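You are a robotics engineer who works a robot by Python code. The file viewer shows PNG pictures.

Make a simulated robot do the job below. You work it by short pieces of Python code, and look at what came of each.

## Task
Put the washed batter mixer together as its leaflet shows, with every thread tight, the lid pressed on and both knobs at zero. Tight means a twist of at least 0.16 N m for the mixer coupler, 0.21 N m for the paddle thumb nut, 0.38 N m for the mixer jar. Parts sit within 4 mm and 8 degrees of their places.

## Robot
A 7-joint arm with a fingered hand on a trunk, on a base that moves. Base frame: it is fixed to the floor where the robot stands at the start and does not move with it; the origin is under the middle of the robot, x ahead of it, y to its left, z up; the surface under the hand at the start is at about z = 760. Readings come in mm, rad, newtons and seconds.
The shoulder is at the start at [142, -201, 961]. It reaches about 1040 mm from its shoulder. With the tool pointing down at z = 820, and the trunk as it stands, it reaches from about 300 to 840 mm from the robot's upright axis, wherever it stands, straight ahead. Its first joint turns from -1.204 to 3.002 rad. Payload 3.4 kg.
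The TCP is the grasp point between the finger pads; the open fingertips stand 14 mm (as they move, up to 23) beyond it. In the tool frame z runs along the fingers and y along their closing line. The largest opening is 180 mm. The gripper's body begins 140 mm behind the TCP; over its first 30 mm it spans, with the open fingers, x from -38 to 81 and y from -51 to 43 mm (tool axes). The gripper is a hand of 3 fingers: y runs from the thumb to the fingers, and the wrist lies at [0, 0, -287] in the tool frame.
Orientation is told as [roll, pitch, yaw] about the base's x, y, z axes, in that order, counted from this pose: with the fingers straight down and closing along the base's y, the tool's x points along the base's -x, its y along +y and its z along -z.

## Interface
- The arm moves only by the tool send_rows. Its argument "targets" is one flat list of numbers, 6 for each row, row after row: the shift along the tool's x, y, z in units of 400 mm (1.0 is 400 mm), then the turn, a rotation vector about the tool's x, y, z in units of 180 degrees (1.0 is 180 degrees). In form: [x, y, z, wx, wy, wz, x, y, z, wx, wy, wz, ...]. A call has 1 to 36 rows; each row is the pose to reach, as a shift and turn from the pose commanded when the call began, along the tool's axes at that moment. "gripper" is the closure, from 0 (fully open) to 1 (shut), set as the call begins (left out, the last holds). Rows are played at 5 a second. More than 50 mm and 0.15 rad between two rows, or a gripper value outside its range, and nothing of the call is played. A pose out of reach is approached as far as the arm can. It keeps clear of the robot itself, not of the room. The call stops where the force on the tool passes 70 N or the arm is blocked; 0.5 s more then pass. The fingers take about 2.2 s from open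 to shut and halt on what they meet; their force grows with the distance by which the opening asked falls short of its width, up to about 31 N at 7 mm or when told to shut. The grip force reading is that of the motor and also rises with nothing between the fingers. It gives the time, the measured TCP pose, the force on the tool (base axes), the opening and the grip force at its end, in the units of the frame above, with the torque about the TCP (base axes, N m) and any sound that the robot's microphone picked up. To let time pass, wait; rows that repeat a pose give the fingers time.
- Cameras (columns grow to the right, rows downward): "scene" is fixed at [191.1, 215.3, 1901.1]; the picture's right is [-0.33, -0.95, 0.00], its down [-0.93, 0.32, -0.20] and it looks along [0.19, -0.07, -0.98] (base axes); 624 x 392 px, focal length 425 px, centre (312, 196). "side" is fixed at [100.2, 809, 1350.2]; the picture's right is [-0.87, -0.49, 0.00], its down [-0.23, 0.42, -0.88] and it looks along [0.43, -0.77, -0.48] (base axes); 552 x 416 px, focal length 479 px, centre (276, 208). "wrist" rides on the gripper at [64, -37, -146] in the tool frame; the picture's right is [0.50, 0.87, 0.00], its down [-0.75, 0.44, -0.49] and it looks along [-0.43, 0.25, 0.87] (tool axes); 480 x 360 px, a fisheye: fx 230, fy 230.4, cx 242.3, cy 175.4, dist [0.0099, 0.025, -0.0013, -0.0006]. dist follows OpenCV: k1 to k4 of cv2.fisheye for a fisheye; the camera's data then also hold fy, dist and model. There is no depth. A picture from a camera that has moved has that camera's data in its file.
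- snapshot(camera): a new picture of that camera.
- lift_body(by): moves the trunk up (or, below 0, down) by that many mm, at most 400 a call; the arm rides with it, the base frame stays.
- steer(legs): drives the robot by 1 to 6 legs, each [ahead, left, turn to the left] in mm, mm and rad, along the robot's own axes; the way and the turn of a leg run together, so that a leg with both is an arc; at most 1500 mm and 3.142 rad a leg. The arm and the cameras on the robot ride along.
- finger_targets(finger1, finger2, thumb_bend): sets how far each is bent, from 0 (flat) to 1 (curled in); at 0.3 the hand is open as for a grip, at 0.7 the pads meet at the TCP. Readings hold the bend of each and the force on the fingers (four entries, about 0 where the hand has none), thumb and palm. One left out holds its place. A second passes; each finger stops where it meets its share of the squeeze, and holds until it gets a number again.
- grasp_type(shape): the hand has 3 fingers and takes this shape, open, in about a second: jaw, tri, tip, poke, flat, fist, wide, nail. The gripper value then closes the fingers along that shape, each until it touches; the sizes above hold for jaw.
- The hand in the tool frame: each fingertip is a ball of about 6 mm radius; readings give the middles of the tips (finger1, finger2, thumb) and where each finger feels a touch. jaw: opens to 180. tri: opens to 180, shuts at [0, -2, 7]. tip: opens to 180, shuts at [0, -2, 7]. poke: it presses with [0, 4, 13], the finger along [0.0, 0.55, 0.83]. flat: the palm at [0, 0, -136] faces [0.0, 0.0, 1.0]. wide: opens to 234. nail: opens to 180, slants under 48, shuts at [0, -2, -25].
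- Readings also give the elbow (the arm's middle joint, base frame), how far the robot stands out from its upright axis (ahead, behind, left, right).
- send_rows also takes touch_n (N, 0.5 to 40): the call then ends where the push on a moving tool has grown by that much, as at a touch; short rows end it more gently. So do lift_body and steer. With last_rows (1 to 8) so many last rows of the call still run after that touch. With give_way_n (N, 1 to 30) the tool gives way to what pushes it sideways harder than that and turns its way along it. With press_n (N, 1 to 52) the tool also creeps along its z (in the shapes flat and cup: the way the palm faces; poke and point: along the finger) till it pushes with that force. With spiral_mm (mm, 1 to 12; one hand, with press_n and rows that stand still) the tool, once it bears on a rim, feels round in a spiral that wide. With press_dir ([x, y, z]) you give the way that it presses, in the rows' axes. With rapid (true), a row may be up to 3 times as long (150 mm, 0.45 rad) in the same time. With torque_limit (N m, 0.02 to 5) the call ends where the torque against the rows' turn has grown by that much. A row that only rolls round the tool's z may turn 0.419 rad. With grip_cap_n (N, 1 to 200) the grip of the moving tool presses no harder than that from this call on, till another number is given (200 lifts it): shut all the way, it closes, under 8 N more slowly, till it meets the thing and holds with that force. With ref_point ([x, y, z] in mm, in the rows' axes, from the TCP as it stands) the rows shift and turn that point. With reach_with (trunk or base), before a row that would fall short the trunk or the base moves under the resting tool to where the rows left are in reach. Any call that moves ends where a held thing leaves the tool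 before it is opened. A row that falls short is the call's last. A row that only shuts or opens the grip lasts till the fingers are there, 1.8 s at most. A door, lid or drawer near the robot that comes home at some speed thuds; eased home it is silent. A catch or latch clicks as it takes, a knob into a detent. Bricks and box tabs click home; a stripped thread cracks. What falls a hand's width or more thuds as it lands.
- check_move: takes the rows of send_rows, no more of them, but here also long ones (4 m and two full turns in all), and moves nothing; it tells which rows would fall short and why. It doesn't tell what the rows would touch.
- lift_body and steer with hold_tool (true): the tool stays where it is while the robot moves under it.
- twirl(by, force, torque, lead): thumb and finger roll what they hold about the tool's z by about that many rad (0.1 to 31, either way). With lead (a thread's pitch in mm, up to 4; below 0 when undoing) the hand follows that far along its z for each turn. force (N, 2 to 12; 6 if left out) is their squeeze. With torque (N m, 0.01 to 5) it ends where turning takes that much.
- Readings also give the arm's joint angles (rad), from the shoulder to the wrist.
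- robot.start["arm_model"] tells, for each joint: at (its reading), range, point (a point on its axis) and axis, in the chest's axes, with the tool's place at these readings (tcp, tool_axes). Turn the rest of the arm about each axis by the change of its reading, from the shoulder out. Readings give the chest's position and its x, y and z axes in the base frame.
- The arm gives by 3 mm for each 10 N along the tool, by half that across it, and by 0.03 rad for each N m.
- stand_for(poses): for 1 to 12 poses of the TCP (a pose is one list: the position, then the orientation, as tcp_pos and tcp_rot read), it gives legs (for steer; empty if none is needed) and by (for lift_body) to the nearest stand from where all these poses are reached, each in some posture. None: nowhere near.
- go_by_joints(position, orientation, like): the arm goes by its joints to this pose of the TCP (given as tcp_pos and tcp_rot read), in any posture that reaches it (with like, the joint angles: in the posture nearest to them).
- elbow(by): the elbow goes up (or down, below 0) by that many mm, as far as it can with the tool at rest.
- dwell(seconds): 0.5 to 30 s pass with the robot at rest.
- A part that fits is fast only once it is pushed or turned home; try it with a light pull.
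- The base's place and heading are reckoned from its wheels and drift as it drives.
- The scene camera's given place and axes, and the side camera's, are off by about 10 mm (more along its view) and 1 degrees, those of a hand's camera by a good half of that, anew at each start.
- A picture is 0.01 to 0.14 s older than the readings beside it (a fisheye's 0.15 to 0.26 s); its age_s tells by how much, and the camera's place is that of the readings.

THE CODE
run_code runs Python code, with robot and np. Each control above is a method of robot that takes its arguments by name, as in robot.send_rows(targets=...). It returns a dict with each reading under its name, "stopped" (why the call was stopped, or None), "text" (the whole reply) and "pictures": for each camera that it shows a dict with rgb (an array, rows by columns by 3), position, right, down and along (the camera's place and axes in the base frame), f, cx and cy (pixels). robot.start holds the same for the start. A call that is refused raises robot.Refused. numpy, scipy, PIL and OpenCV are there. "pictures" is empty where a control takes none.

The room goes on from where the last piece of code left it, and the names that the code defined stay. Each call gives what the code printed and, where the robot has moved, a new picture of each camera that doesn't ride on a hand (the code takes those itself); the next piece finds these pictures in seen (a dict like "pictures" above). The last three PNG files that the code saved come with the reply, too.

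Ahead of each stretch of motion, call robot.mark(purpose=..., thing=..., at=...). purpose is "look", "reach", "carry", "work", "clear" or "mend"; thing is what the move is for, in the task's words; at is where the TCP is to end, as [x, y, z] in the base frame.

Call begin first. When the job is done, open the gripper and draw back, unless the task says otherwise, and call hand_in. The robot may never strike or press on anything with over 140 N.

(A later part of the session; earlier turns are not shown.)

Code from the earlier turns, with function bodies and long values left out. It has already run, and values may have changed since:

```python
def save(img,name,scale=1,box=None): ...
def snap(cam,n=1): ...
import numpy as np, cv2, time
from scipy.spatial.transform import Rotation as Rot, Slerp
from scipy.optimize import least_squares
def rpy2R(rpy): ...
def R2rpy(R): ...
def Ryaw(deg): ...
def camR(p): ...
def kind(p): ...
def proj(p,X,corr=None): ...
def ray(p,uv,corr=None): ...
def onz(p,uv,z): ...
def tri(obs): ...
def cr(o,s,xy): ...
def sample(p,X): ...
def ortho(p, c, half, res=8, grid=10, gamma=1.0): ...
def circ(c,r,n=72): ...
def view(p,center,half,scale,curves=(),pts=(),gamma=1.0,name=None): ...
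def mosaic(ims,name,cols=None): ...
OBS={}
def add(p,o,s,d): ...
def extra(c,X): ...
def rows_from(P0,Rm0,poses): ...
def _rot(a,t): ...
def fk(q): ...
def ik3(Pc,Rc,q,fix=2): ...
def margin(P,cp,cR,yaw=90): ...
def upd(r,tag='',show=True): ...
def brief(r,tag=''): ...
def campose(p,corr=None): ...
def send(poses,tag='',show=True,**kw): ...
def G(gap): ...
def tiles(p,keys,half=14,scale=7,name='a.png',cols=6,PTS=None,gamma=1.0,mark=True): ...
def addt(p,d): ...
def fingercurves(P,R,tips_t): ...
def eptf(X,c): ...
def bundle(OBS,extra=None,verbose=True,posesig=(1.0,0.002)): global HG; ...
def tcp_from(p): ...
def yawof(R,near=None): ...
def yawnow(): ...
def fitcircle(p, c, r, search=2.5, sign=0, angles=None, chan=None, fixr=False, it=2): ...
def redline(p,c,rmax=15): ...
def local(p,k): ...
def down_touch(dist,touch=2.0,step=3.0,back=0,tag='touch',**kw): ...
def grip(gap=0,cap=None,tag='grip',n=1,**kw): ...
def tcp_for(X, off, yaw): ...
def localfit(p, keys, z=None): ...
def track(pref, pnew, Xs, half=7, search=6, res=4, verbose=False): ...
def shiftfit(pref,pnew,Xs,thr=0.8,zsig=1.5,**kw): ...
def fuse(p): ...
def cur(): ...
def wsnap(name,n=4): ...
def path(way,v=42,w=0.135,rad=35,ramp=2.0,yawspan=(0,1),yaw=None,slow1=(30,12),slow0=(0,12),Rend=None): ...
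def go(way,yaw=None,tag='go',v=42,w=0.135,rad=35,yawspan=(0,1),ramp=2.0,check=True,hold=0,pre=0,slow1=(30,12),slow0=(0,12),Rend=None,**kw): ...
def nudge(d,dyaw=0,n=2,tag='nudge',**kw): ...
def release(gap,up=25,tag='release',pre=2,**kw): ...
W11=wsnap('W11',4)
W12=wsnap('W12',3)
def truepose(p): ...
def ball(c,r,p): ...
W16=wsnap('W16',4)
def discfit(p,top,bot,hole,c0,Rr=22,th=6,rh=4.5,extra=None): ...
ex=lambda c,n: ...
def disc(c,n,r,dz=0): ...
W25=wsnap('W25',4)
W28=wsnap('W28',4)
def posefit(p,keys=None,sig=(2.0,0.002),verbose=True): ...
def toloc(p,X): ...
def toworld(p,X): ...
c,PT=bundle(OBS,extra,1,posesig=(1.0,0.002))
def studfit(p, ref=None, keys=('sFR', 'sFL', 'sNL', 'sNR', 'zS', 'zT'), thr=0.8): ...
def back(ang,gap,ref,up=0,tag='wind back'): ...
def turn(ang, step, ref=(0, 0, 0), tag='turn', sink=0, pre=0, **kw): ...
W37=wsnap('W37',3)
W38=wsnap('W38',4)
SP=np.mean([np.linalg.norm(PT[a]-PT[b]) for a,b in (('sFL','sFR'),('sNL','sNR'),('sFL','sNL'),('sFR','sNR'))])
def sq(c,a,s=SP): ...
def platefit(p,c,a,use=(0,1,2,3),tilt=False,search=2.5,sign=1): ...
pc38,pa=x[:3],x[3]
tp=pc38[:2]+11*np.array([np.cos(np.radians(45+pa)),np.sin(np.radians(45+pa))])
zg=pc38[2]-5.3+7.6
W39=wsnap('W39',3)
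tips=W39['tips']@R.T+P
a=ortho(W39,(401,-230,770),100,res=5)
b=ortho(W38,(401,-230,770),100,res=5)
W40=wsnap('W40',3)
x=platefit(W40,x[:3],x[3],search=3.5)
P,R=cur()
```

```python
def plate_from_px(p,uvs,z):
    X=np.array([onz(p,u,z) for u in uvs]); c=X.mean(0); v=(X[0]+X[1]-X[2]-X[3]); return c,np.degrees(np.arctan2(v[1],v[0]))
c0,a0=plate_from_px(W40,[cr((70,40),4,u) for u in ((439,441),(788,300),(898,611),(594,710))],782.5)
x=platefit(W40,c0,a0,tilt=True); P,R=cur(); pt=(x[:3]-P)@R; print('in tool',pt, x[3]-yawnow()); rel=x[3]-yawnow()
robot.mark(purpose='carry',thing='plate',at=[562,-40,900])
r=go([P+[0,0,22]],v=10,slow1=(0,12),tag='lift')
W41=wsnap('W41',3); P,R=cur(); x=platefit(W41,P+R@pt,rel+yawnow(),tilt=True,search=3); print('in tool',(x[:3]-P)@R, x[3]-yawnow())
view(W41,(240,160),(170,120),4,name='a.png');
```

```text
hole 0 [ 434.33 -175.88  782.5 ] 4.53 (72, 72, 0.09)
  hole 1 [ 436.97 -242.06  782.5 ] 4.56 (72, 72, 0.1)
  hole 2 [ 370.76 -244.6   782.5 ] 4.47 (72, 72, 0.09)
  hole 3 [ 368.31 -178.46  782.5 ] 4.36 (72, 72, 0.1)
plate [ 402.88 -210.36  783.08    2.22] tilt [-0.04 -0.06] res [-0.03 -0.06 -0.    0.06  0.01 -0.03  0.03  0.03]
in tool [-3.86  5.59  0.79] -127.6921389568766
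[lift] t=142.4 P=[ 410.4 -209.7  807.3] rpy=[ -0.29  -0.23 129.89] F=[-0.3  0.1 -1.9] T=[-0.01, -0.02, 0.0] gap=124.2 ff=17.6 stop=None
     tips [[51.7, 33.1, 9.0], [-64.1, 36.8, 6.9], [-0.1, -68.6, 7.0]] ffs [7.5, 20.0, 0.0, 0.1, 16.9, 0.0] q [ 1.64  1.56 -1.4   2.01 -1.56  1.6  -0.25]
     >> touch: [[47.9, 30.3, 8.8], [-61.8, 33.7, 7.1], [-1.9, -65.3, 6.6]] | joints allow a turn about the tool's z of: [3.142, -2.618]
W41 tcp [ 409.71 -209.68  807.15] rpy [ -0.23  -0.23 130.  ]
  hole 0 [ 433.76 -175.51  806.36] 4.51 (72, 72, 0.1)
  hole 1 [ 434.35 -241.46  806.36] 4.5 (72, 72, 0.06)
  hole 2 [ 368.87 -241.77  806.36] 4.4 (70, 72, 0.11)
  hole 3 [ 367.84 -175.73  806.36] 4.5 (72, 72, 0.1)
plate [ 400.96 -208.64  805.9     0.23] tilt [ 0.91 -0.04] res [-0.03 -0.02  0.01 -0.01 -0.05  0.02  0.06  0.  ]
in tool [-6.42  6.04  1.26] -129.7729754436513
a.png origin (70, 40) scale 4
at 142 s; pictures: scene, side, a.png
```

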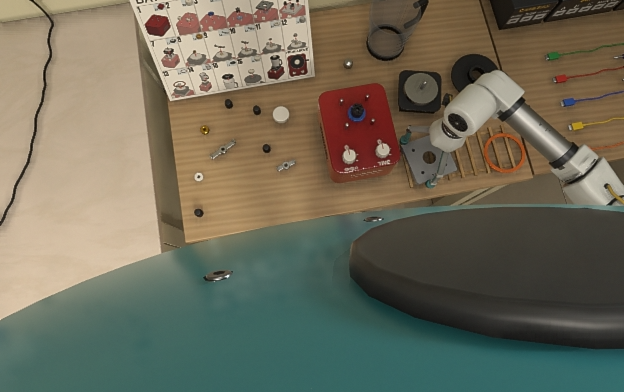

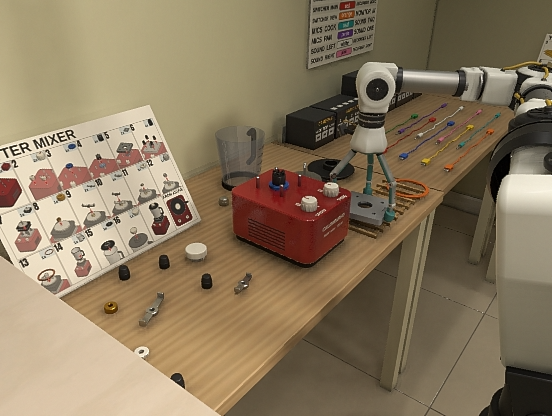

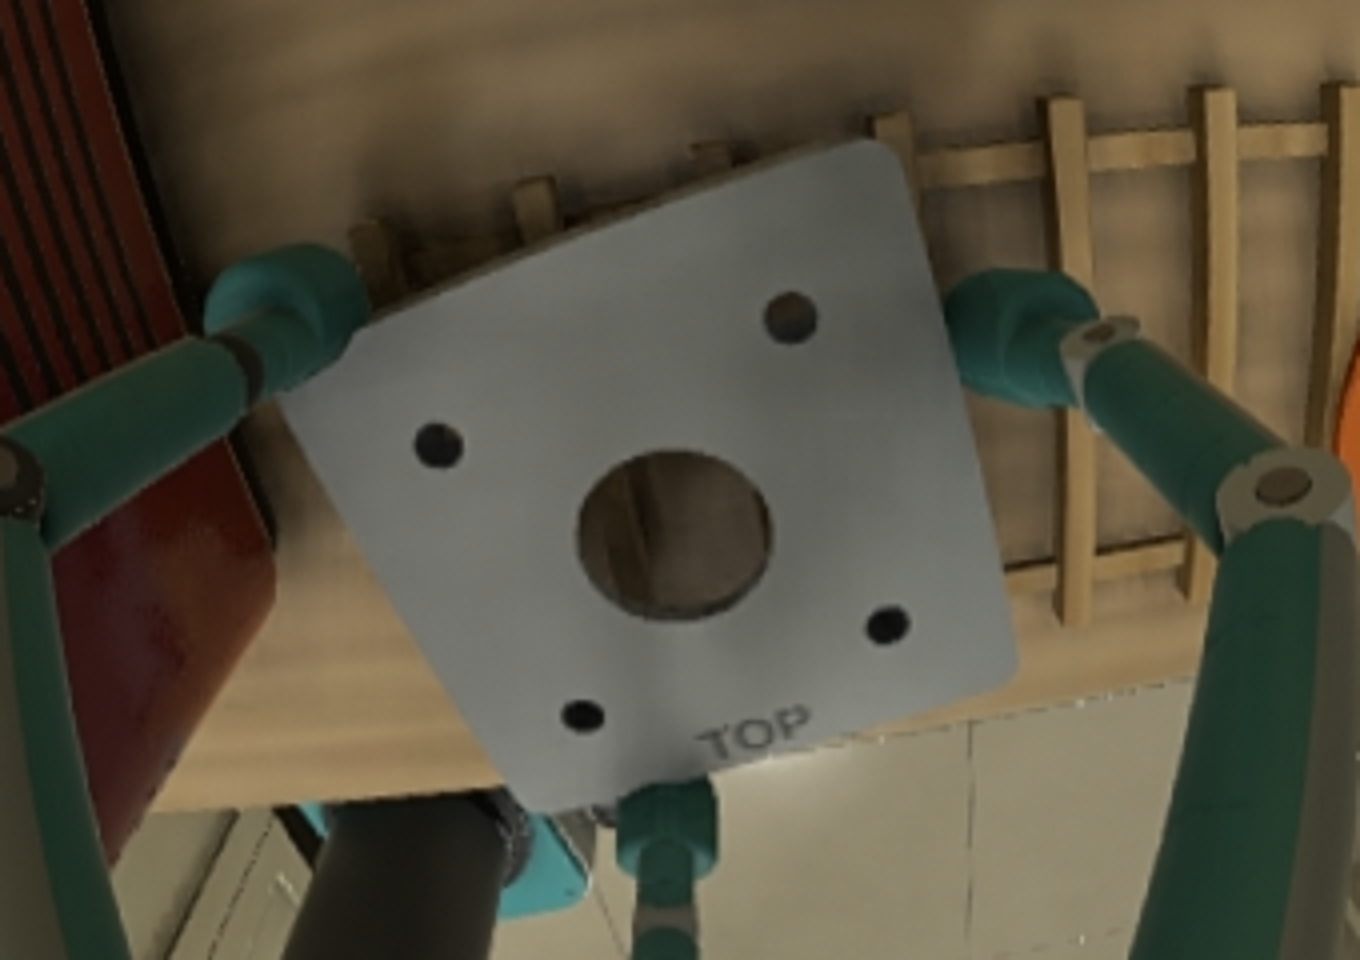

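```python
P,R=cur(); pt=(x[:3]-P)@R; rel=x[3]-yawnow()
SC=np.mean([PT[k] for k in ('sFL','sFR','sNL','sNR')],0); v=PT['sFL']+PT['sFR']-PT['sNL']-PT['sNR']; v2=PT['sFL']-PT['sFR']+PT['sNL']-PT['sNR']
SA=(np.degrees(np.arctan2(v[1],v[0]))+np.degrees(np.arctan2(v2[1],v2[0]))-90)/2; print(SC,SA)
yw=SA-rel; tgt=tcp_for((SC[0]+1,SC[1],936),pt,yw); print(tgt,yw)
r=go([(P[0],P[1],955),(tgt[0]-12,tgt[1]-12,955),tgt],yaw=yw,rad=(40,20),slow1=(10,12),yawspan=(0.4,0.95),tag='over studs')
W42=wsnap('W42',4); P,R=cur(); x=platefit(W42,P+R@pt,rel+yawnow(),tilt=True,search=3); print('in tool',(x[:3]-P)@R, x[3]-yawnow())
view(W42,(240,180),(240,180),3,pts=[PT[k] for k in PT],name='a.png');
```

```text
[553.72 -46.9  910.13] -8.965442623242026
[563.19 -49.31 937.26] 120.80753282040926
[over studs] t=145.7 P=[563.4 -48.1 937.1] rpy=[ -0.06   0.23 120.84] F=[ 0.1 -1.1 -2. ] T=[0.01, -0.02, 0.03] gap=123.5 ff=18.4 stop=None
     tips [[50.6, 33.3, 8.6], [-65.0, 35.9, 6.6], [-0.1, -68.6, 7.0]] ffs [6.8, 19.9, 0.0, 0.0, 17.4, 0.0] q [ 1.92  0.92 -1.41  1.6  -1.48  1.84  0.17]
     >> touch: [[47.4, 31.0, 7.8], [-62.9, 34.0, 7.3], [-2.6, -65.5, 6.5]] | joints allow a turn about the tool's z of: [2.793, -3.142]
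W42 tcp [563.13 -48.23 937.25] rpy [  0.06   0.11 120.92]
  hole 0 [592.25 -17.65 935.99] 4.48 (58, 72, 0.09)
  hole 1 [581.86 -83.05 935.99] 4.54 (72, 72, 0.01)
  hole 2 [516.93 -72.68 935.99] 4.36 (72, 72, 0.09)
  hole 3 [527.14  -7.37 935.99] 4.43 (72, 72, 0.1)
plate [554.62 -45.3  936.27  -9.1 ] tilt [ 0.22 -0.42] res [-0.01  0.    0.01 -0.02 -0.03  0.02  0.04 -0.  ]
in tool [-6.89  5.79  0.98] -130.0214621672583
a.png origin (0, 0) scale 3
at 146 s; pictures: scene, side, a.png
```

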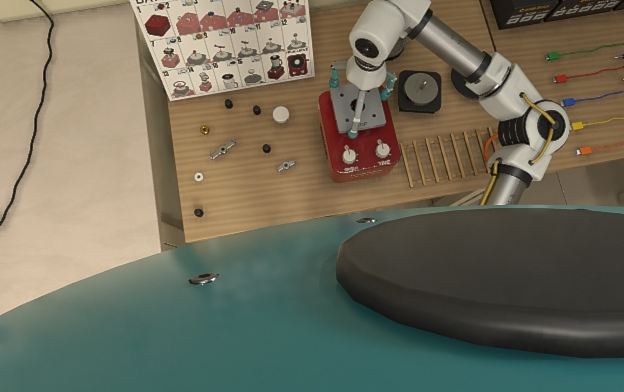

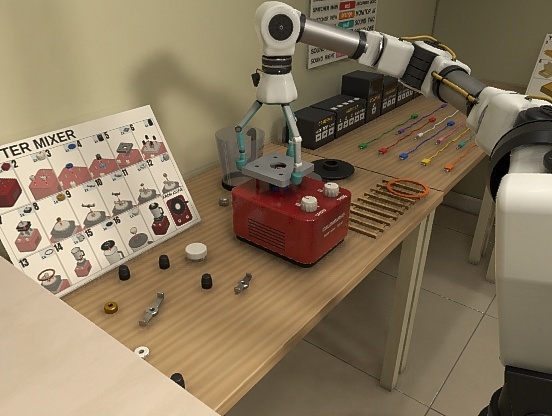

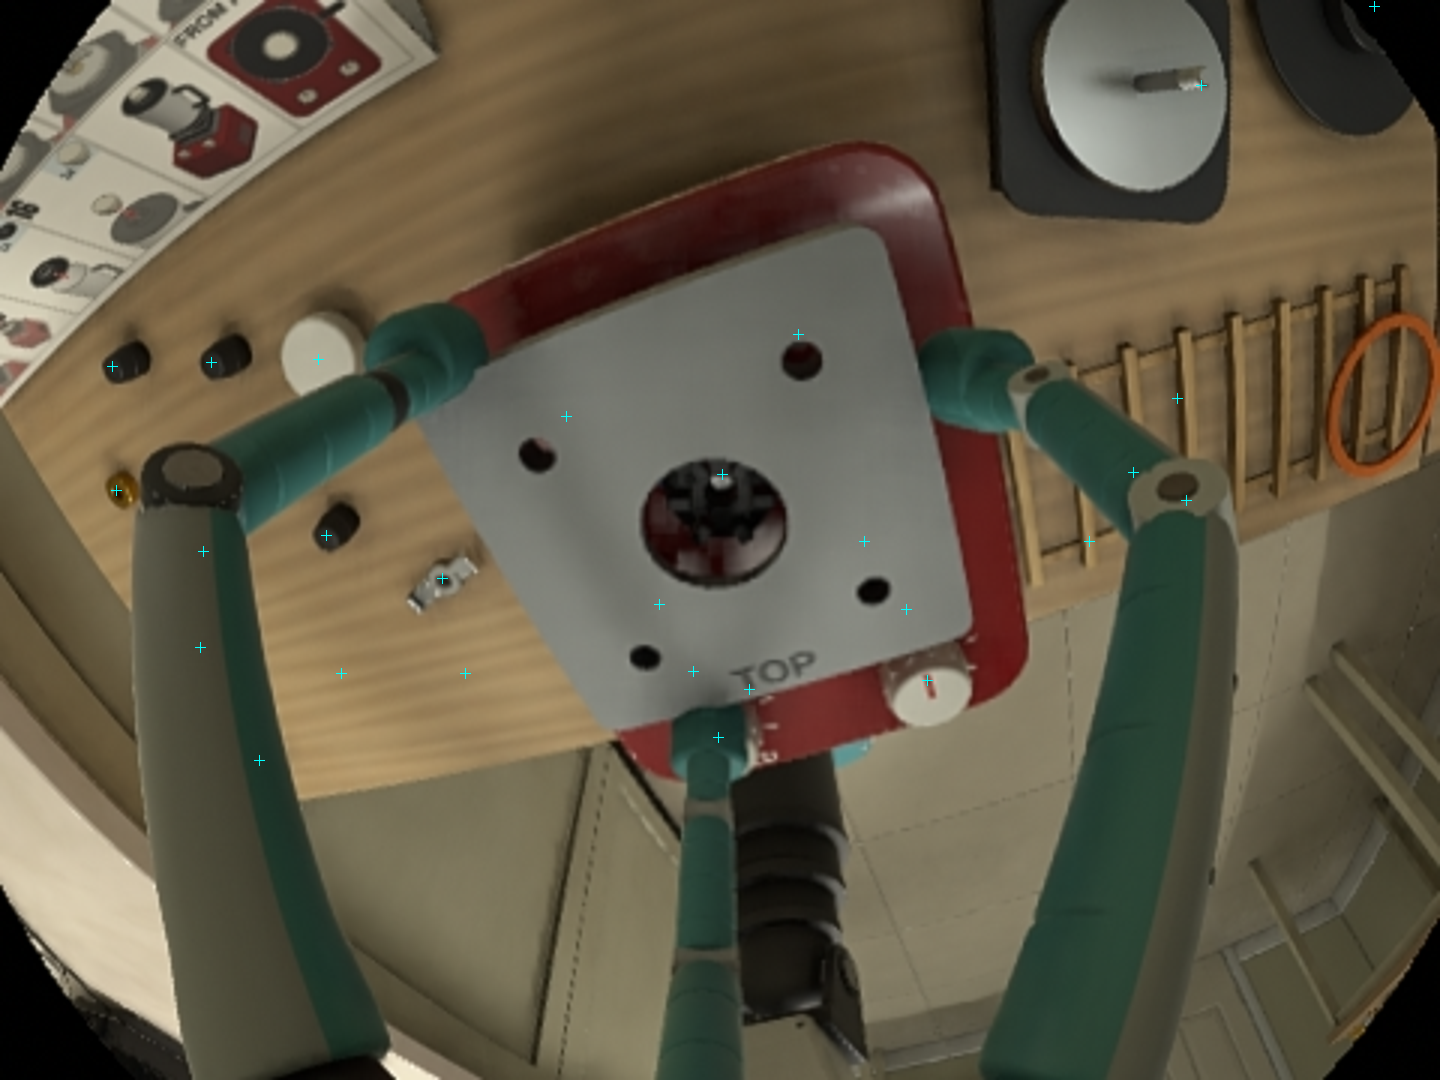

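```python
PT['kTtop']=np.array([PT['kT'][0],PT['kT'][1],904.3]); OBS['kTtop']=[]
for p in (W11,W12,W28):
    if p is W12: continue
    k,rr,q=fitcircle(p,local(p,'kTtop'),14.9,search=2,sign=-1,chan=(0,0,1)); print(k,rr,q); OBS['kTtop'].append((p,proj(p,k)))
print(toworld(W11,tri(OBS['kTtop'])))
k,rr,q=fitcircle(W42,PT['kTtop']+[0.5,0.3,0],14.9,search=3,sign=-1,chan=(0,0,1)); print(k,rr,q); OBS['kTtop'].append((W42,proj(W42,k)))
tiles(W42,['motor','p1','p2','p3','padS','jshaft','cap','brass'],half=14,scale=8,mark=False,name='a.png',cols=4,gamma=0.7)
a=ortho(W42,(554,-47,885),110,res=4); b=ortho(W25,toloc(W25,(554,-47,885)),110,res=4); mosaic([a,b],'b.png')
```

```text
[438.66 -71.09 904.09] 14.988116191729103 (55, 72, 0.1)
[439.75 -70.82 904.1 ] 14.91543734013817 (65, 72, 0.08)
[439.58 -71.78 902.57]
[436.86 -70.83 904.3 ] 14.920673807078677 (54, 72, 0.21)
at 146 s; pictures: a.png, b.png
```

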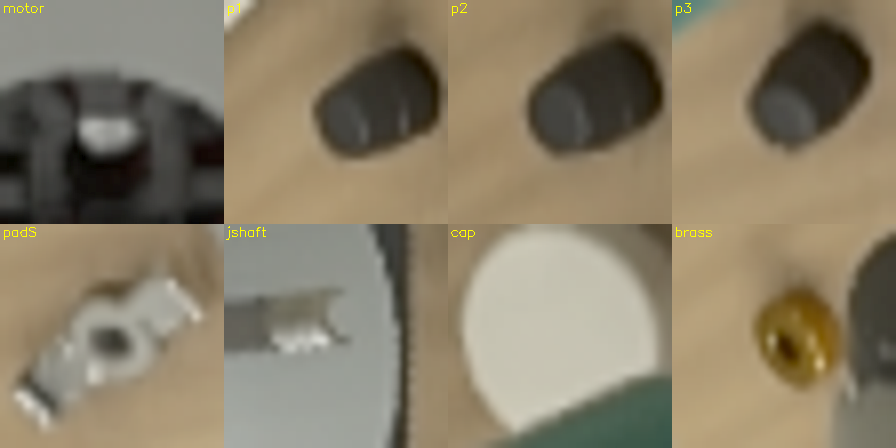

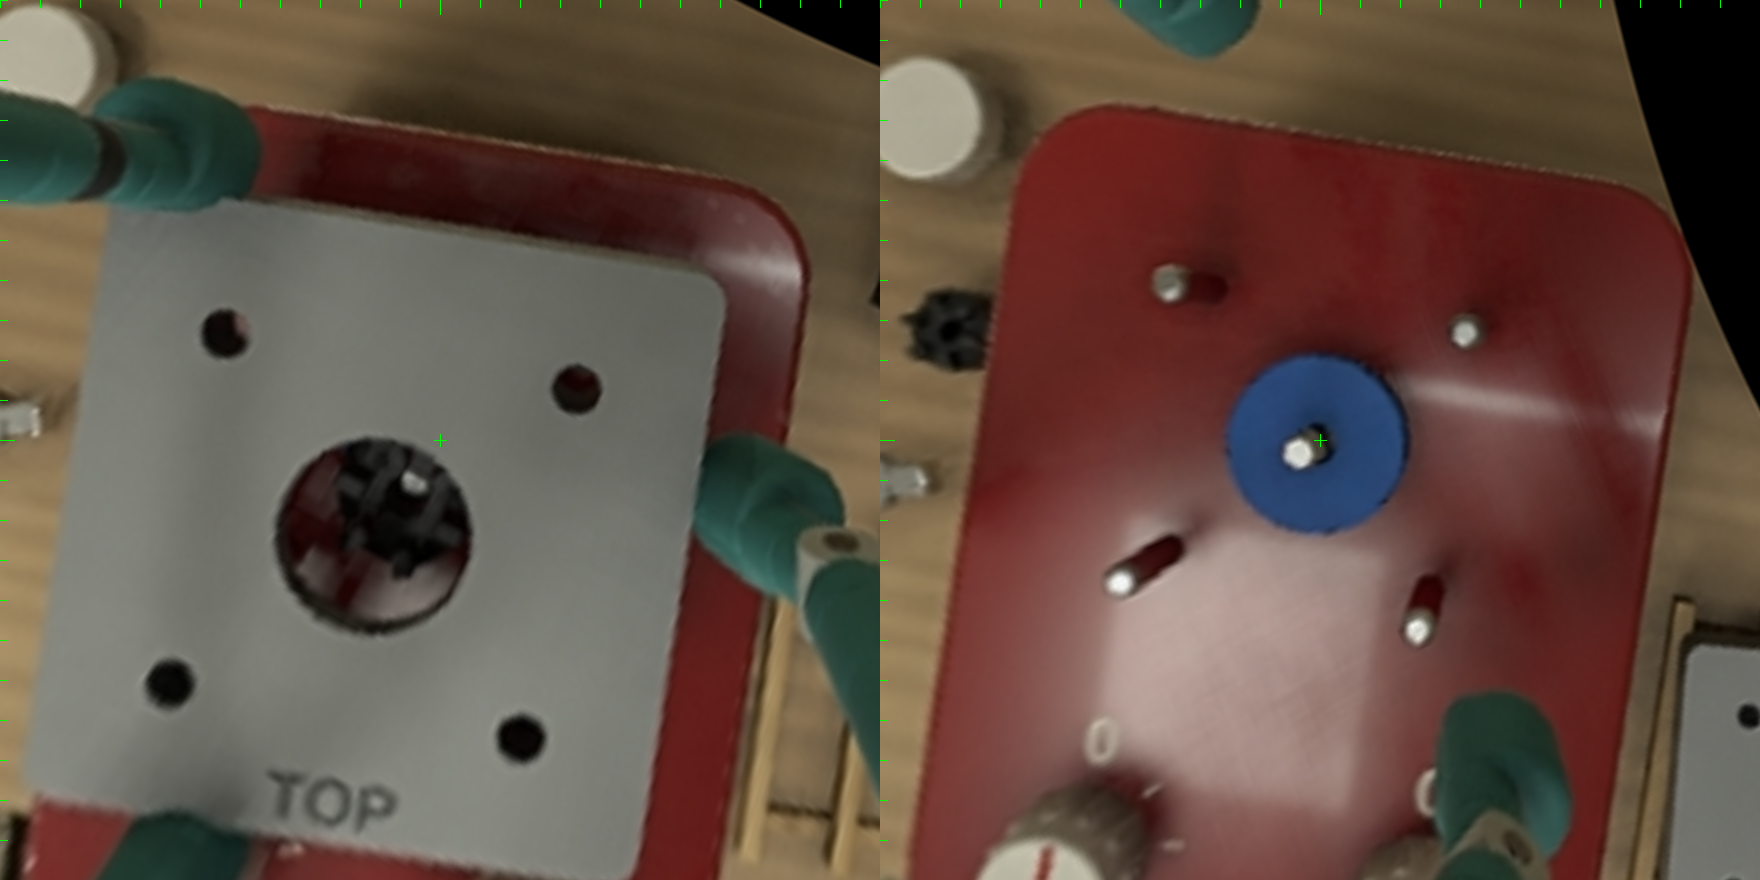

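```python
from scipy.ndimage import gaussian_filter1d
def edge(p,A,B,search=4,chan=(1,-1,0),sign=-1,n=15):
    # offsets of an edge along the left-hand normal... positive = outward normal given by rotating (B-A) by -90 deg
    A=np.array(A,float); B=np.array(B,float); t=(B-A)/np.linalg.norm(B-A); nn=np.array([t[1],-t[0],0])
    g=(p['rgb'].astype(np.float32)*np.array(chan,np.float32)).sum(2); s=np.arange(-search,search+.01,0.1); out=[]
    for f in np.linspace(0,1,n):
        X=A+(B-A)*f+s[None,:,None]*nn+np.linspace(-1.5,1.5,7)[:,None,None]*t
        uv=(proj(p,X)-0.5).astype(np.float32); v=cv2.remap(g,uv[...,0],uv[...,1],cv2.INTER_CUBIC).mean(0)
        d=gaussian_filter1d(v,5,order=1,mode='nearest'); d=np.abs(d) if sign==0 else d*sign; out.append(s[d.argmax()])
    return np.array(out)
def M(f,l,z): return np.array([SC[0],SC[1],0])+_rot(np.array([0,0,1.]),np.radians(SA))@np.array([f,l,0.])+[0,0,z]
EDG={'far':(M(75,-55,884.5),M(75,30,884.5)),'right':(M(-115,-85,884.5),M(45,-85,884.5)),'left':(M(45,85,884.5),M(-115,85,884.5))}
for nm in ('far','right'):
    A,B=EDG[nm]
    for p in (W25,W16,W37,W42):
        e=edge(p,toloc(p,A),toloc(p,B)); print(nm,p['name'],e)
addt(W42,dict(p1=(342,122),p2=(560,120),p3=(783,117),padS=(111,342),brass=(786,344)))
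posefit(W42,sig=(1.0,0.0015))
print(toloc(W42,SC),x[:4])
```

```text
far W25 [0.2 0.2 0.3 0.1 0.1 0.1 0.1 0.2 0.1 0.  0.  0.1 0.2 0.2 0.2]
far W16 [-0.2 -0.3 -0.2  0.   0.   0.   0.1  0.  -0.1 -0.1 -0.3 -0.3 -0.4 -0.5 -0.4]
far W37 [ 0.1  0.   0.5  0.2  0.4  0.1  0.1  0.4  0.1  0.3  0.1  0.  -0.4 -0.4 -0.3]
far W42 [1.1 1.2 1.2 1.3 0.9 1.1 1.1 1.2 1.  1.1 1.4 1.3 1.  1.2 1.1]
right W25 [1.4 1.3 1.3 1.3 1.3 1.2 1.3 1.2 1.2 1.4 1.4 1.6 1.6 1.5 1.3]
right W16 [1.5 1.6 1.4 1.4 1.5 1.5 1.6 1.6 1.9 1.7 1.8 1.8 2.  1.8 1.8]
right W37 [ 1.8  1.6  1.7  1.7  2.1 -1.5  2.6 -4.   1.9  1.8  2.   2.   2.2  2.2  2.1]
right W42 [ 1.1  0.7  0.7  0.8  0.8  0.6  0.5  0.7 -2.4 -3.5  4.  -4.   0.8  0.9  1. ]
W42 D [-1.54  0.41  0.32] [0.   0.02 0.03] {'brass': 0.36, 'padS': 0.08, 'p1': 0.16, 'p2': 0.28, 'p3': 0.22, 'kTtop': 0.09}
[552.17 -46.49 910.46] [554.62 -45.3  936.27  -9.1 ]
at 146 s; pictures: none, as the robot has not moved
```

```python
addt(W42,dict(motor=(108,126)))
print('motor by ray',onz(W42,OBS['motor'][-1][1],905.6)-PT['motor'])
lib15=r'''
def posefit2(p,keys,edges=(),sig=(1.0,0.003),w=None):
    # edges: (A,B,reference offset, measured offset with D=0)
    uv=np.array([[u for q,u in OBS[k] if q is p][0] for k in keys]).reshape(-1,2); X=np.array([PT[k] for k in keys]).reshape(-1,3); E=[]
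    for A,B,ref,meas in edges:
        t=(B-A)/np.linalg.norm(B-A); nn=np.array([t[1],-t[0],0])
        for f,m in zip(np.linspace(0,1,len(meas)),meas):
            if abs(m-np.median(meas))<0.8: E.append((proj(p,A+(B-A)*f+m*nn),A+ref*nn,nn))
    def f(d):
        mv=lambda Y:Y+d[:3]+np.cross(d[3:],Y-p['tcp'])
        r=list(((proj(p,mv(X))-uv)/0.35).ravel())
        for u,A,nn in E:
            Y=onz(p,u,A[2]); Y=onz(p,u,mv(Y)[2]); Yw=Y-d[:3]-np.cross(d[3:],Y-p['tcp']); r.append(((Yw-A)@nn)/0.6)
        return np.r_[r,d[:3]/sig[0],d[3:]/sig[1]]
    s=least_squares(f,np.zeros(6),loss='soft_l1',x_scale=[1,1,1,.003,.003,.003]); p['D']=s.x
    print('D',s.x[:3],np.degrees(s.x[3:]),dict(zip(keys,(np.linalg.norm(s.fun[:2*len(keys)].reshape(-1,2),axis=1)*0.35).round(2).tolist())),'edges',(s.fun[2*len(keys):-6]*0.6).round(1))
'''
exec(lib15)
eds=[(EDG['far'][0],EDG['far'][1],0.1,edge(W42,*EDG['far'])),(EDG['right'][0],EDG['right'][1],1.45,edge(W42,*EDG['right']))]
for keys in (['motor','kTtop'],['motor','kTtop','p1','p2','p3','padS','brass']):
    posefit2(W42,keys,eds,sig=(1.5,0.005)); print(toloc(W42,SC),'need',toloc(W42,SC)-x[:3])
```

```text
motor by ray [-1.34  0.93 -0.02]
D [0.97 0.62 2.98] [ 0.41 -0.17  0.03] {'motor': 1.53, 'kTtop': 0.76} edges [ 0.   0.2  0.2  0.3 -0.1  0.1  0.1  0.2 -0.   0.1  0.4  0.3 -0.   0.2  0.1  0.2 -0.2 -0.2 -0.1 -0.1 -0.3 -0.4 -0.3 -0.2 -0.1  0. ]
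[554.77 -46.09 913.09] need [  0.15  -0.79 -23.18]
D [1.33 1.32 1.41] [-0.19  0.43  0.29] {'motor': 2.14, 'kTtop': 0.65, 'p1': 0.19, 'p2': 0.58, 'p3': 0.28, 'padS': 0.37, 'brass': 0.34} edges [-0.   0.1  0.1  0.3 -0.1  0.1  0.2  0.3  0.1  0.3  0.6  0.5  0.3  0.5  0.4 -0.4 -0.7 -0.7 -0.5 -0.4 -0.5 -0.5 -0.3  0.2  0.4  0.6]
[554.84 -45.71 911.61] need [  0.21  -0.42 -24.66]
at 146 s; pictures: none, as the robot has not moved
```

```python
P,R=cur(); pt=(x[:3]-P)@R; rel=x[3]-yawnow()
Z=Rot.from_euler('z',np.radians(SA-x[3])).as_matrix()
ps=[(P+np.array([-0.7,-0.8,0])*min(1,f*1.5)+[0,0,-10.5*f],Z@R) for f in (0.2,0.55,0.85,1)]
r=send(ps,'lower',touch_n=2.5)
W43=wsnap('W43',6); P,R=cur(); x=platefit(W43,P+R@pt,rel+yawnow(),tilt=True,search=2); print('in tool',(x[:3]-P)@R, x[3]-yawnow())
a=ortho(W43,(554,-47,911),55,res=9,gamma=0.6); D43=snap('side',4); b,_=view(D43,(554,-47,910),(50,45),10); mosaic([a,b],'a.png')
for nm in ('far','right'): print(nm,edge(W43,*EDG[nm]))
k,rr,q=fitcircle(W43,PT['kTtop'],14.9,search=3,sign=-1,chan=(0,0,1)); print(k-PT['kTtop'],rr,q)
```

```text
[lower] t=147.2 P=[563.  -49.2 926.2] rpy=[ -0.06   0.23 120.84] F=[-0.2  0.1 -2.2] T=[0.01, 0.02, 0.03] gap=123.7 ff=18.0 stop=None
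     tips [[50.6, 33.3, 8.6], [-65.0, 35.9, 6.6], [-0.1, -68.6, 7.0]] ffs [6.5, 20.2, 0.1, 0.0, 17.8, 0.0] q [ 1.9   0.92 -1.41  1.61 -1.49  1.83  0.17]
     >> touch: [[46.9, 31.6, 7.3], [-62.5, 33.5, 6.7], [-2.0, -66.6, 6.7]] | joints allow a turn about the tool's z of: [2.793, -3.142]
W43 tcp [562.67 -49.36 926.44] rpy [ -0.02   0.08 120.8 ]
  hole 0 [592.11 -19.03 925.45] 4.5 (72, 72, 0.09)
  hole 1 [581.68 -84.16 925.45] 4.5 (72, 72, 0.09)
  hole 2 [516.86 -73.8  925.45] 4.35 (72, 72, 0.09)
  hole 3 [527.28  -8.76 925.45] 4.37 (70, 72, 0.1)
plate [554.35 -46.39 925.28  -9.12] tilt [-0.   -0.37] res [-0.02 -0.01  0.01 -0.01 -0.04  0.01  0.05  0.01]
in tool [-6.82  5.62  1.15] -129.92657145224416
far [1.1 1.1 1.3 1.4 1.5 1.3 1.4 1.4 1.3 1.4 1.5 1.5 1.3 1.1 1.1]
right [ 1.8  1.4  1.4  1.4  1.4  1.4  1.4  1.5  1.4 -3.6 -0.8 -3.6  1.7  1.8  1.9]
[-2.15 -0.19  0.  ] 14.939159056608254 (61, 72, 0.16)
at 147 s; pictures: scene, side, a.png
```

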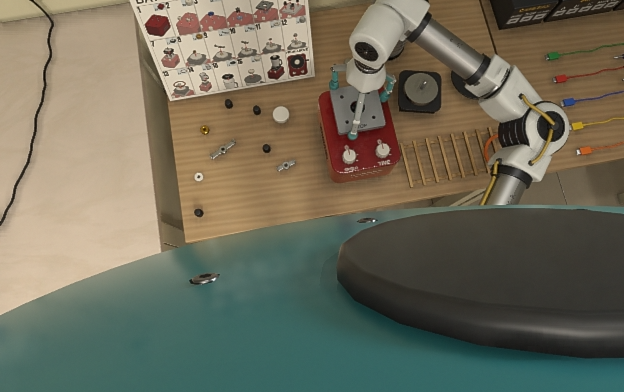

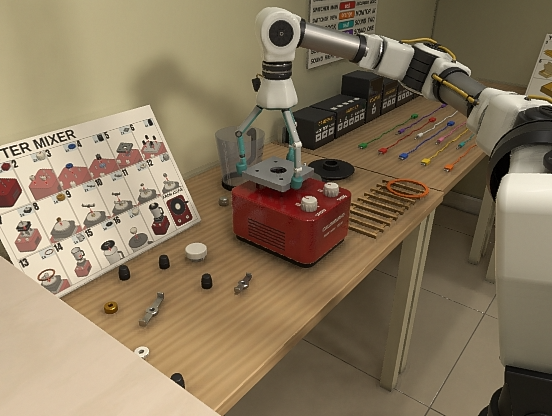

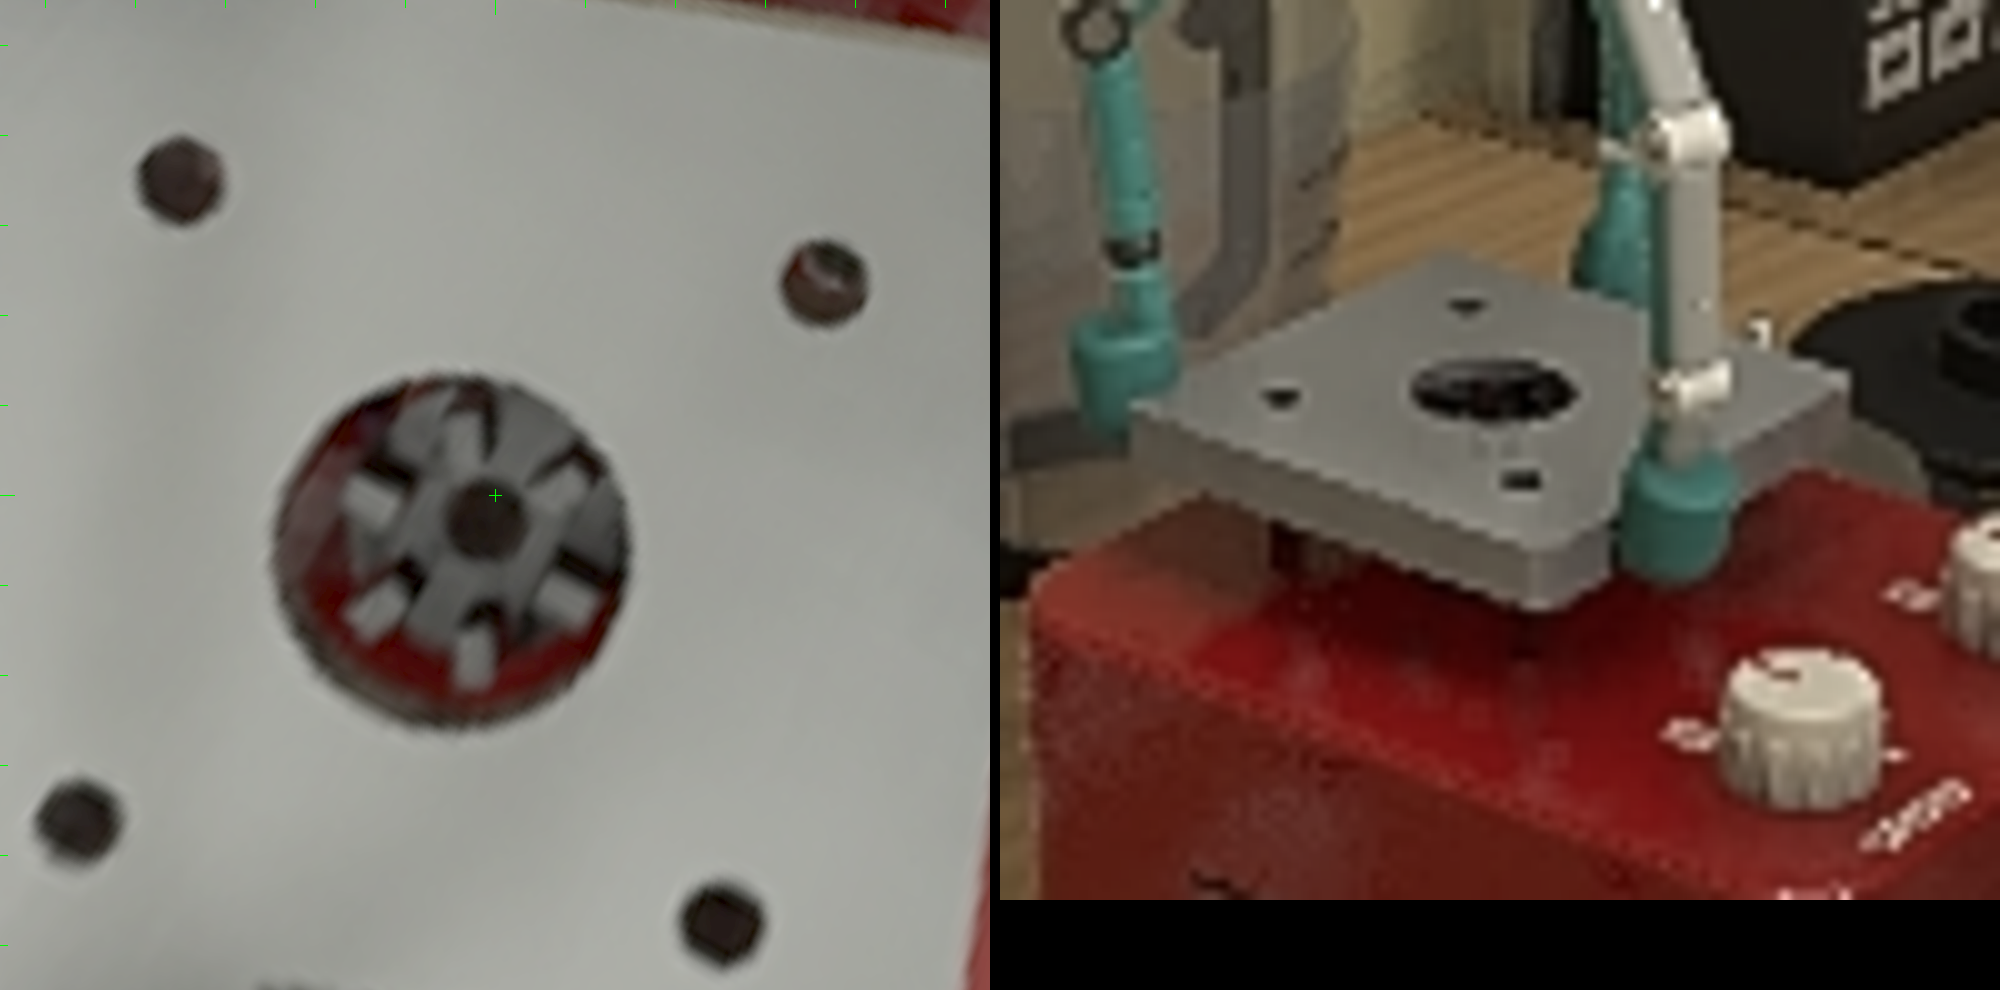

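```python
P,R=cur(); Z=Rot.from_euler('z',np.radians(SA-x[3])).as_matrix()
ps=[(P+[-0.1,-0.45,-z],Z@R) for z in (1.5,3.5,6,9,13,17,20,23,25.5,28,30)]
r=send(ps,'set plate',touch_n=4)
W44=wsnap('W44',4); P,R=cur(); x=platefit(W44,P+R@pt,rel+yawnow(),tilt=False,search=2,sign=0); print('in tool',(x[:3]-P)@R, x[3]-yawnow())
a,_=view(W44,(240,160),(125,110),4); D44=snap('side',4); b,_=view(D44,(554,-47,900),(50,44),10); mosaic([a,b],'a.png')
```

```text
[set plate] t=150.2 P=[562.6 -50.8 899.2] rpy=[  0.17   0.06 120.78] F=[-0.7  0.4 -0.8] T=[-0.02, 0.01, -0.02] gap=123.4 ff=17.9 stop=stopped in row 11: the force on the tool changed by as much as was asked; the commanded pose now lies on the row's line, as far along as the tool got
     tips [[50.6, 33.3, 8.6], [-65.0, 35.9, 6.6], [-0.1, -68.6, 7.0]] ffs [6.4, 20.5, 0.0, 0.0, 18.0, 0.1] q [ 1.88  0.94 -1.45  1.63 -1.5   1.78  0.17]
     >> touch: [[46.9, 31.1, 7.6], [-63.2, 33.7, 7.3], [-2.0, -65.6, 5.2]] | joints allow a turn about the tool's z of: [2.793, -3.142] | stopped in row 11: the force on the tool changed by as much as was asked; the commanded pose now lies on the row's line, as far along as the tool got
W44 tcp [562.5  -50.1  899.34] rpy [  0.15   0.04 120.8 ]
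  hole 0 [591.72 -19.41 898.37] 4.88 (56, 72, 0.11)
  hole 1 [581.44 -84.79 898.37] 4.99 (48, 72, 0.2)
  hole 2 [516.06 -74.35 898.37] 4.83 (46, 72, 0.22)
  hole 3 [526.68  -9.12 898.37] 4.8 (50, 72, 0.1)
plate [554.13 -47.01 898.72  -9.05] tilt [-0.02 -0.03] res [-0.01 -0.13 -0.03  0.07 -0.02 -0.06  0.05  0.13]
in tool [-6.93  5.6   0.63] -129.85108519723465
at 150 s; pictures: scene, side, a.png
```

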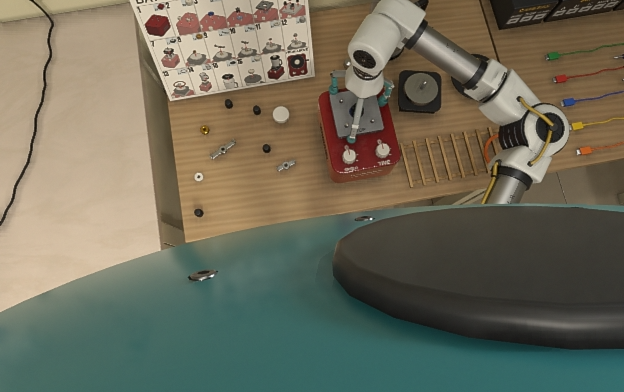

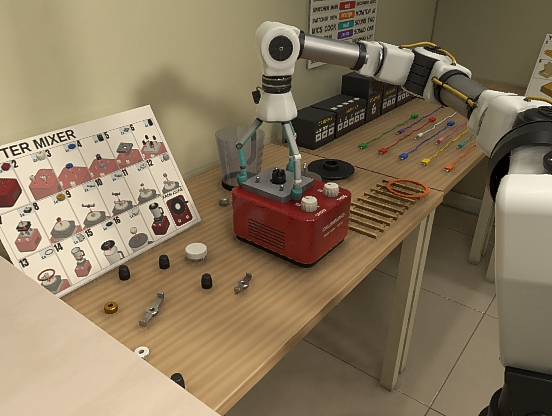

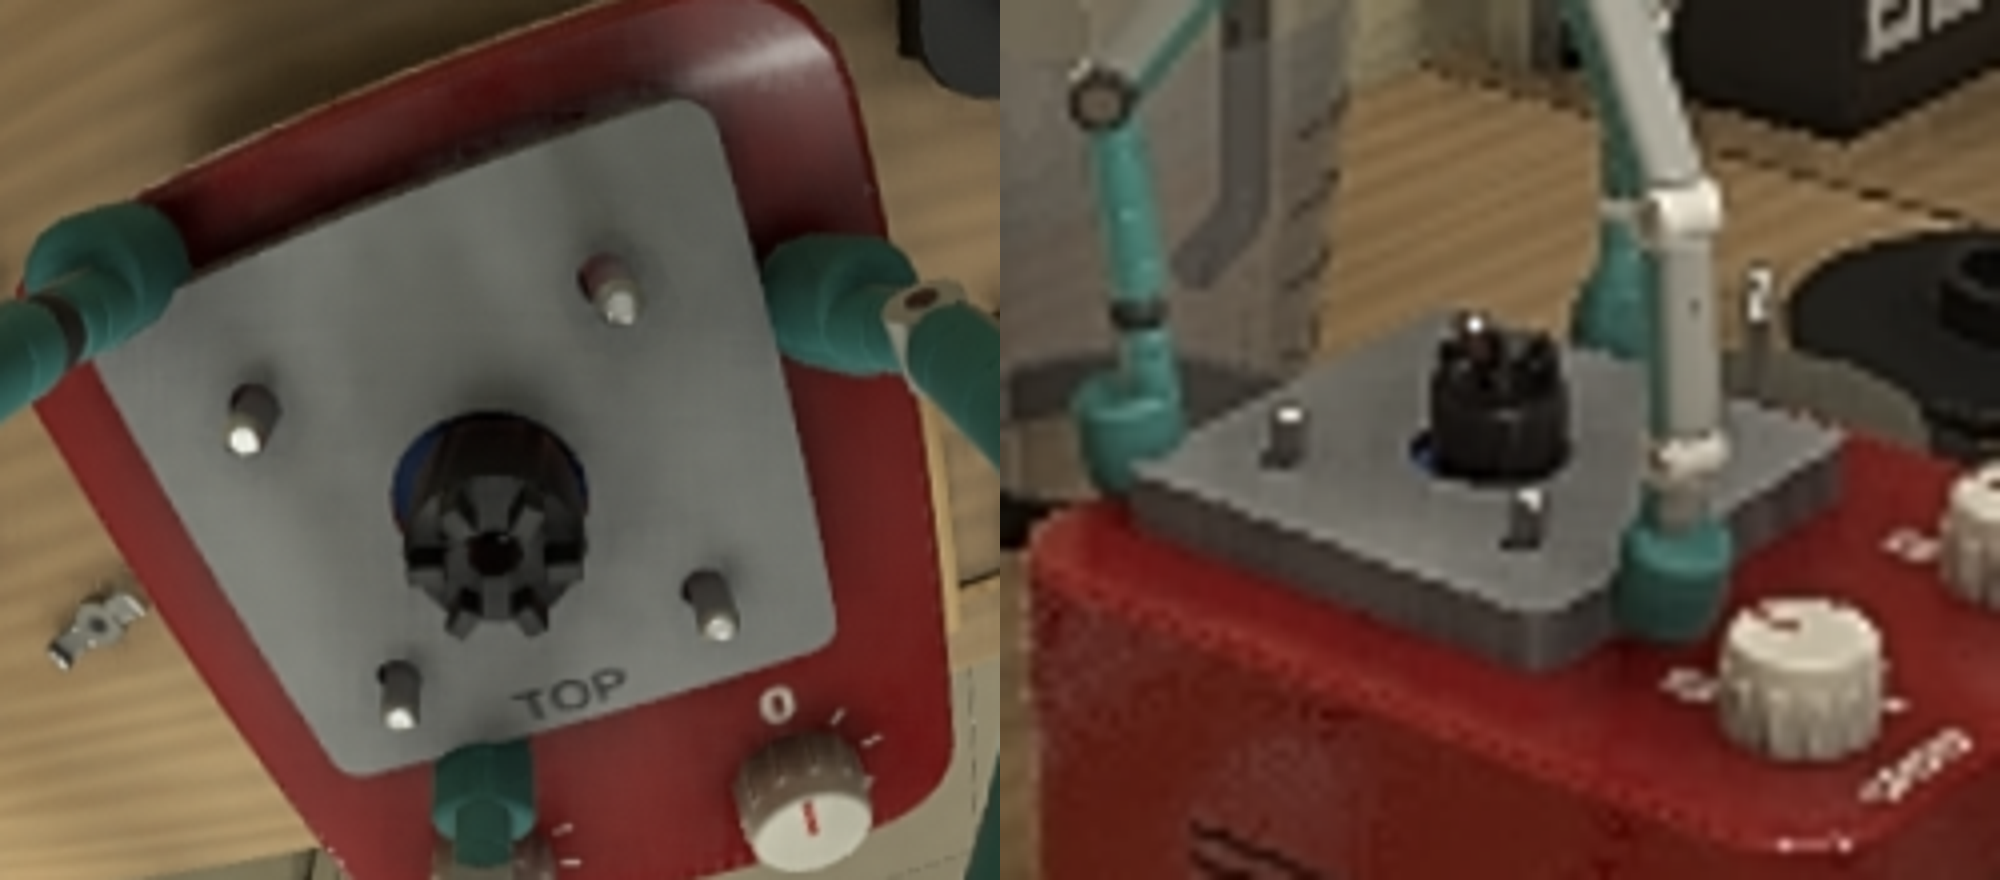

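```python
robot.mark(purpose='work',thing='plate',at=[562,-50,898])
r=upd(robot.send_rows(targets=[0.]*6*5,press_n=14),'press')
W45=wsnap('W45',4)
tiles(W45,['sFR','sFL','sNL','sNR','zT','kTtop','padS','p3'],half=14,scale=8,mark=False,name='a.png',cols=4,gamma=0.8)
for k in ('p1','p2','p3','p4'): print(k,PT[k])
```

```text
[press] t=151.9 P=[563.4 -48.9 899.1] rpy=[  0.17   0.46 120.84] F=[-0.7 -2.1 12.4] T=[-0.2, 0.16, -0.02] gap=123.1 ff=18.1 stop=None
     tips [[50.2, 33.6, 6.5], [-65.0, 35.9, 6.6], [-0.1, -67.3, 7.0]] ffs [12.6, 22.0, 0.1, 0.1, 17.9, 0.1] q [ 1.88  0.93 -1.45  1.63 -1.5   1.78  0.17]
     >> mean force: [-0.2, -1.23, 9.96] | touch: [[51.1, 31.2, 10.4], [-63.4, 34.3, 7.3], [-1.8, -66.1, 6.7]] | joints allow a turn about the tool's z of: [2.793, -3.142]
W45 tcp [563.14 -49.18 898.82] rpy [  0.28   0.37 120.8 ]
p1 [743.22 252.34 784.86]
p2 [698.45 183.84 784.83]
p3 [582.44 194.28 784.1 ]
p4 [472.1  420.45 785.2 ]
at 152 s; pictures: scene, side, a.png
```

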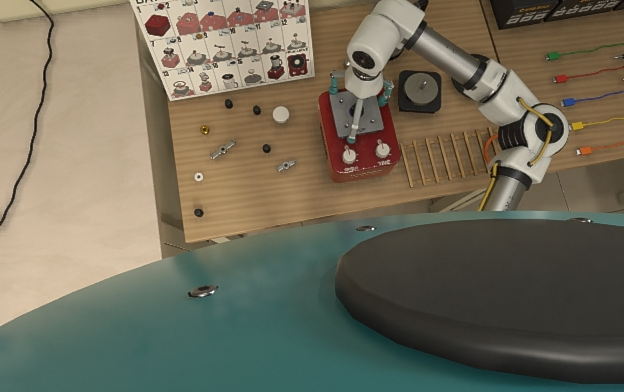

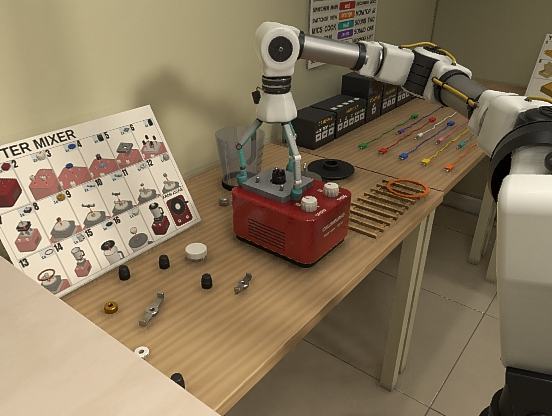

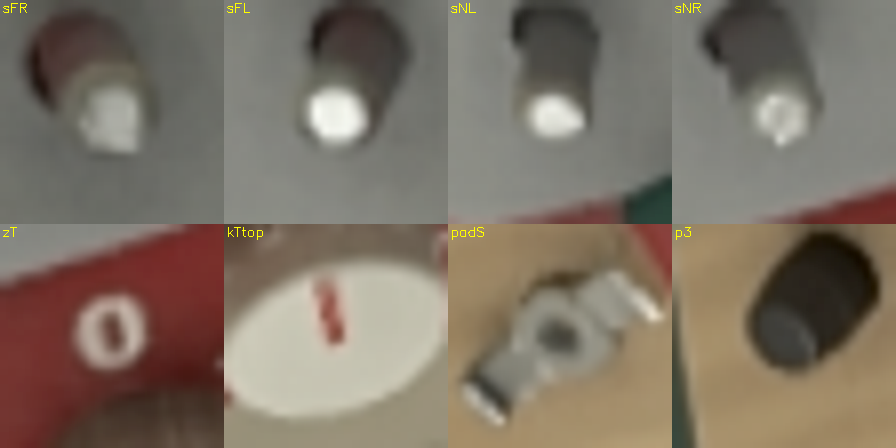

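```python
addt(W45,dict(sFR=(110,119),sFL=(336,116),sNL=(552,116),sNR=(781,117),zT=(112,332),padS=(559,336),p3=(782,337)))
posefit(W45,sig=(1.0,0.002))
robot.mark(purpose='clear',thing='plate',at=[565,-25,945])
P,R=cur()
r=go([(P[0],P[1],940),(566,-20,948)],pre=2,v=35,rad=16,slow0=(12,12),slow1=(0,12),gripper=G(139),grip_cap_n=200,tag='clear')
W46=wsnap('W46',4)
robot.mark(purpose='reach',thing='rubber post',at=[582,194,776])
r=go([(582.4,194.3,925),(582.4,194.3,776)],yaw=110,rad=70,gripper=G(40),tag='to p3')
W47=wsnap('W47',3); P,R=cur()
def postfit(p,c):
    k,rr,q=fitcircle(p,c,7.4,search=2.5,sign=0,angles=np.arange(-100,101,5)+yawof(p['Rt'])+30,fixr=True); return k,rr,q
a=ortho(W47,(582.4,194.3,784),22,res=16,gamma=0.5); b,_=view(W47,(237,170),(88,88),4,gamma=0.7); mosaic([a,b],'a.png')
view(W46,(240,180),(240,180),3,name='b.png');
```

```text
W45 D [-0.09  0.1   0.52] [-0.02 -0.06 -0.  ] {'sFL': 0.24, 'sFR': 0.05, 'sNL': 0.42, 'sNR': 0.2, 'zT': 0.65, 'padS': 0.1, 'p3': 0.1}
[clear] t=156.2 P=[565.6 -21.9 943.2] rpy=[ -0.46  -0.34 121.3 ] F=[ 0.7  0.9 -0.8] T=[0.03, 0.0, -0.01] gap=138.6 ff=0.0 stop=None
     tips [[65.9, 38.6, 6.7], [-66.3, 37.8, 7.2], [0.0, -76.2, 7.5]] ffs [0.1, 0.0, 0.0, 0.0, 0.0, 0.0] q [ 1.93  0.87 -1.41  1.6  -1.46  1.84  0.21]
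     >> joints allow a turn about the tool's z of: [2.793, -3.142]
W46 tcp [565.16 -21.56 943.01] rpy [ -0.43  -0.4  121.28]
[to p3] t=159.1 P=[582.7 195.2 775.8] rpy=[  0.11   0.06 110.01] F=[ 0.4  0.1 -0.1] T=[-0.03, 0.0, -0.02] gap=39.0 ff=0.0 stop=None
     tips [[22.3, 13.0, 6.9], [-23.2, 13.8, 6.6], [-0.3, -25.8, 8.0]] ffs [0.1, 0.0, 0.0, 0.1, 0.1, 0.0] q [ 1.72  0.41 -1.54  1.46 -1.62  1.57  0.7 ]
     >> joints allow a turn about the tool's z of: [2.269, -3.665]
W47 tcp [582.73 195.23 775.4 ] rpy [ -0.     0.11 109.94]
b.png origin (0, 0) scale 3
at 159 s; pictures: scene, side, a.png, b.png
```

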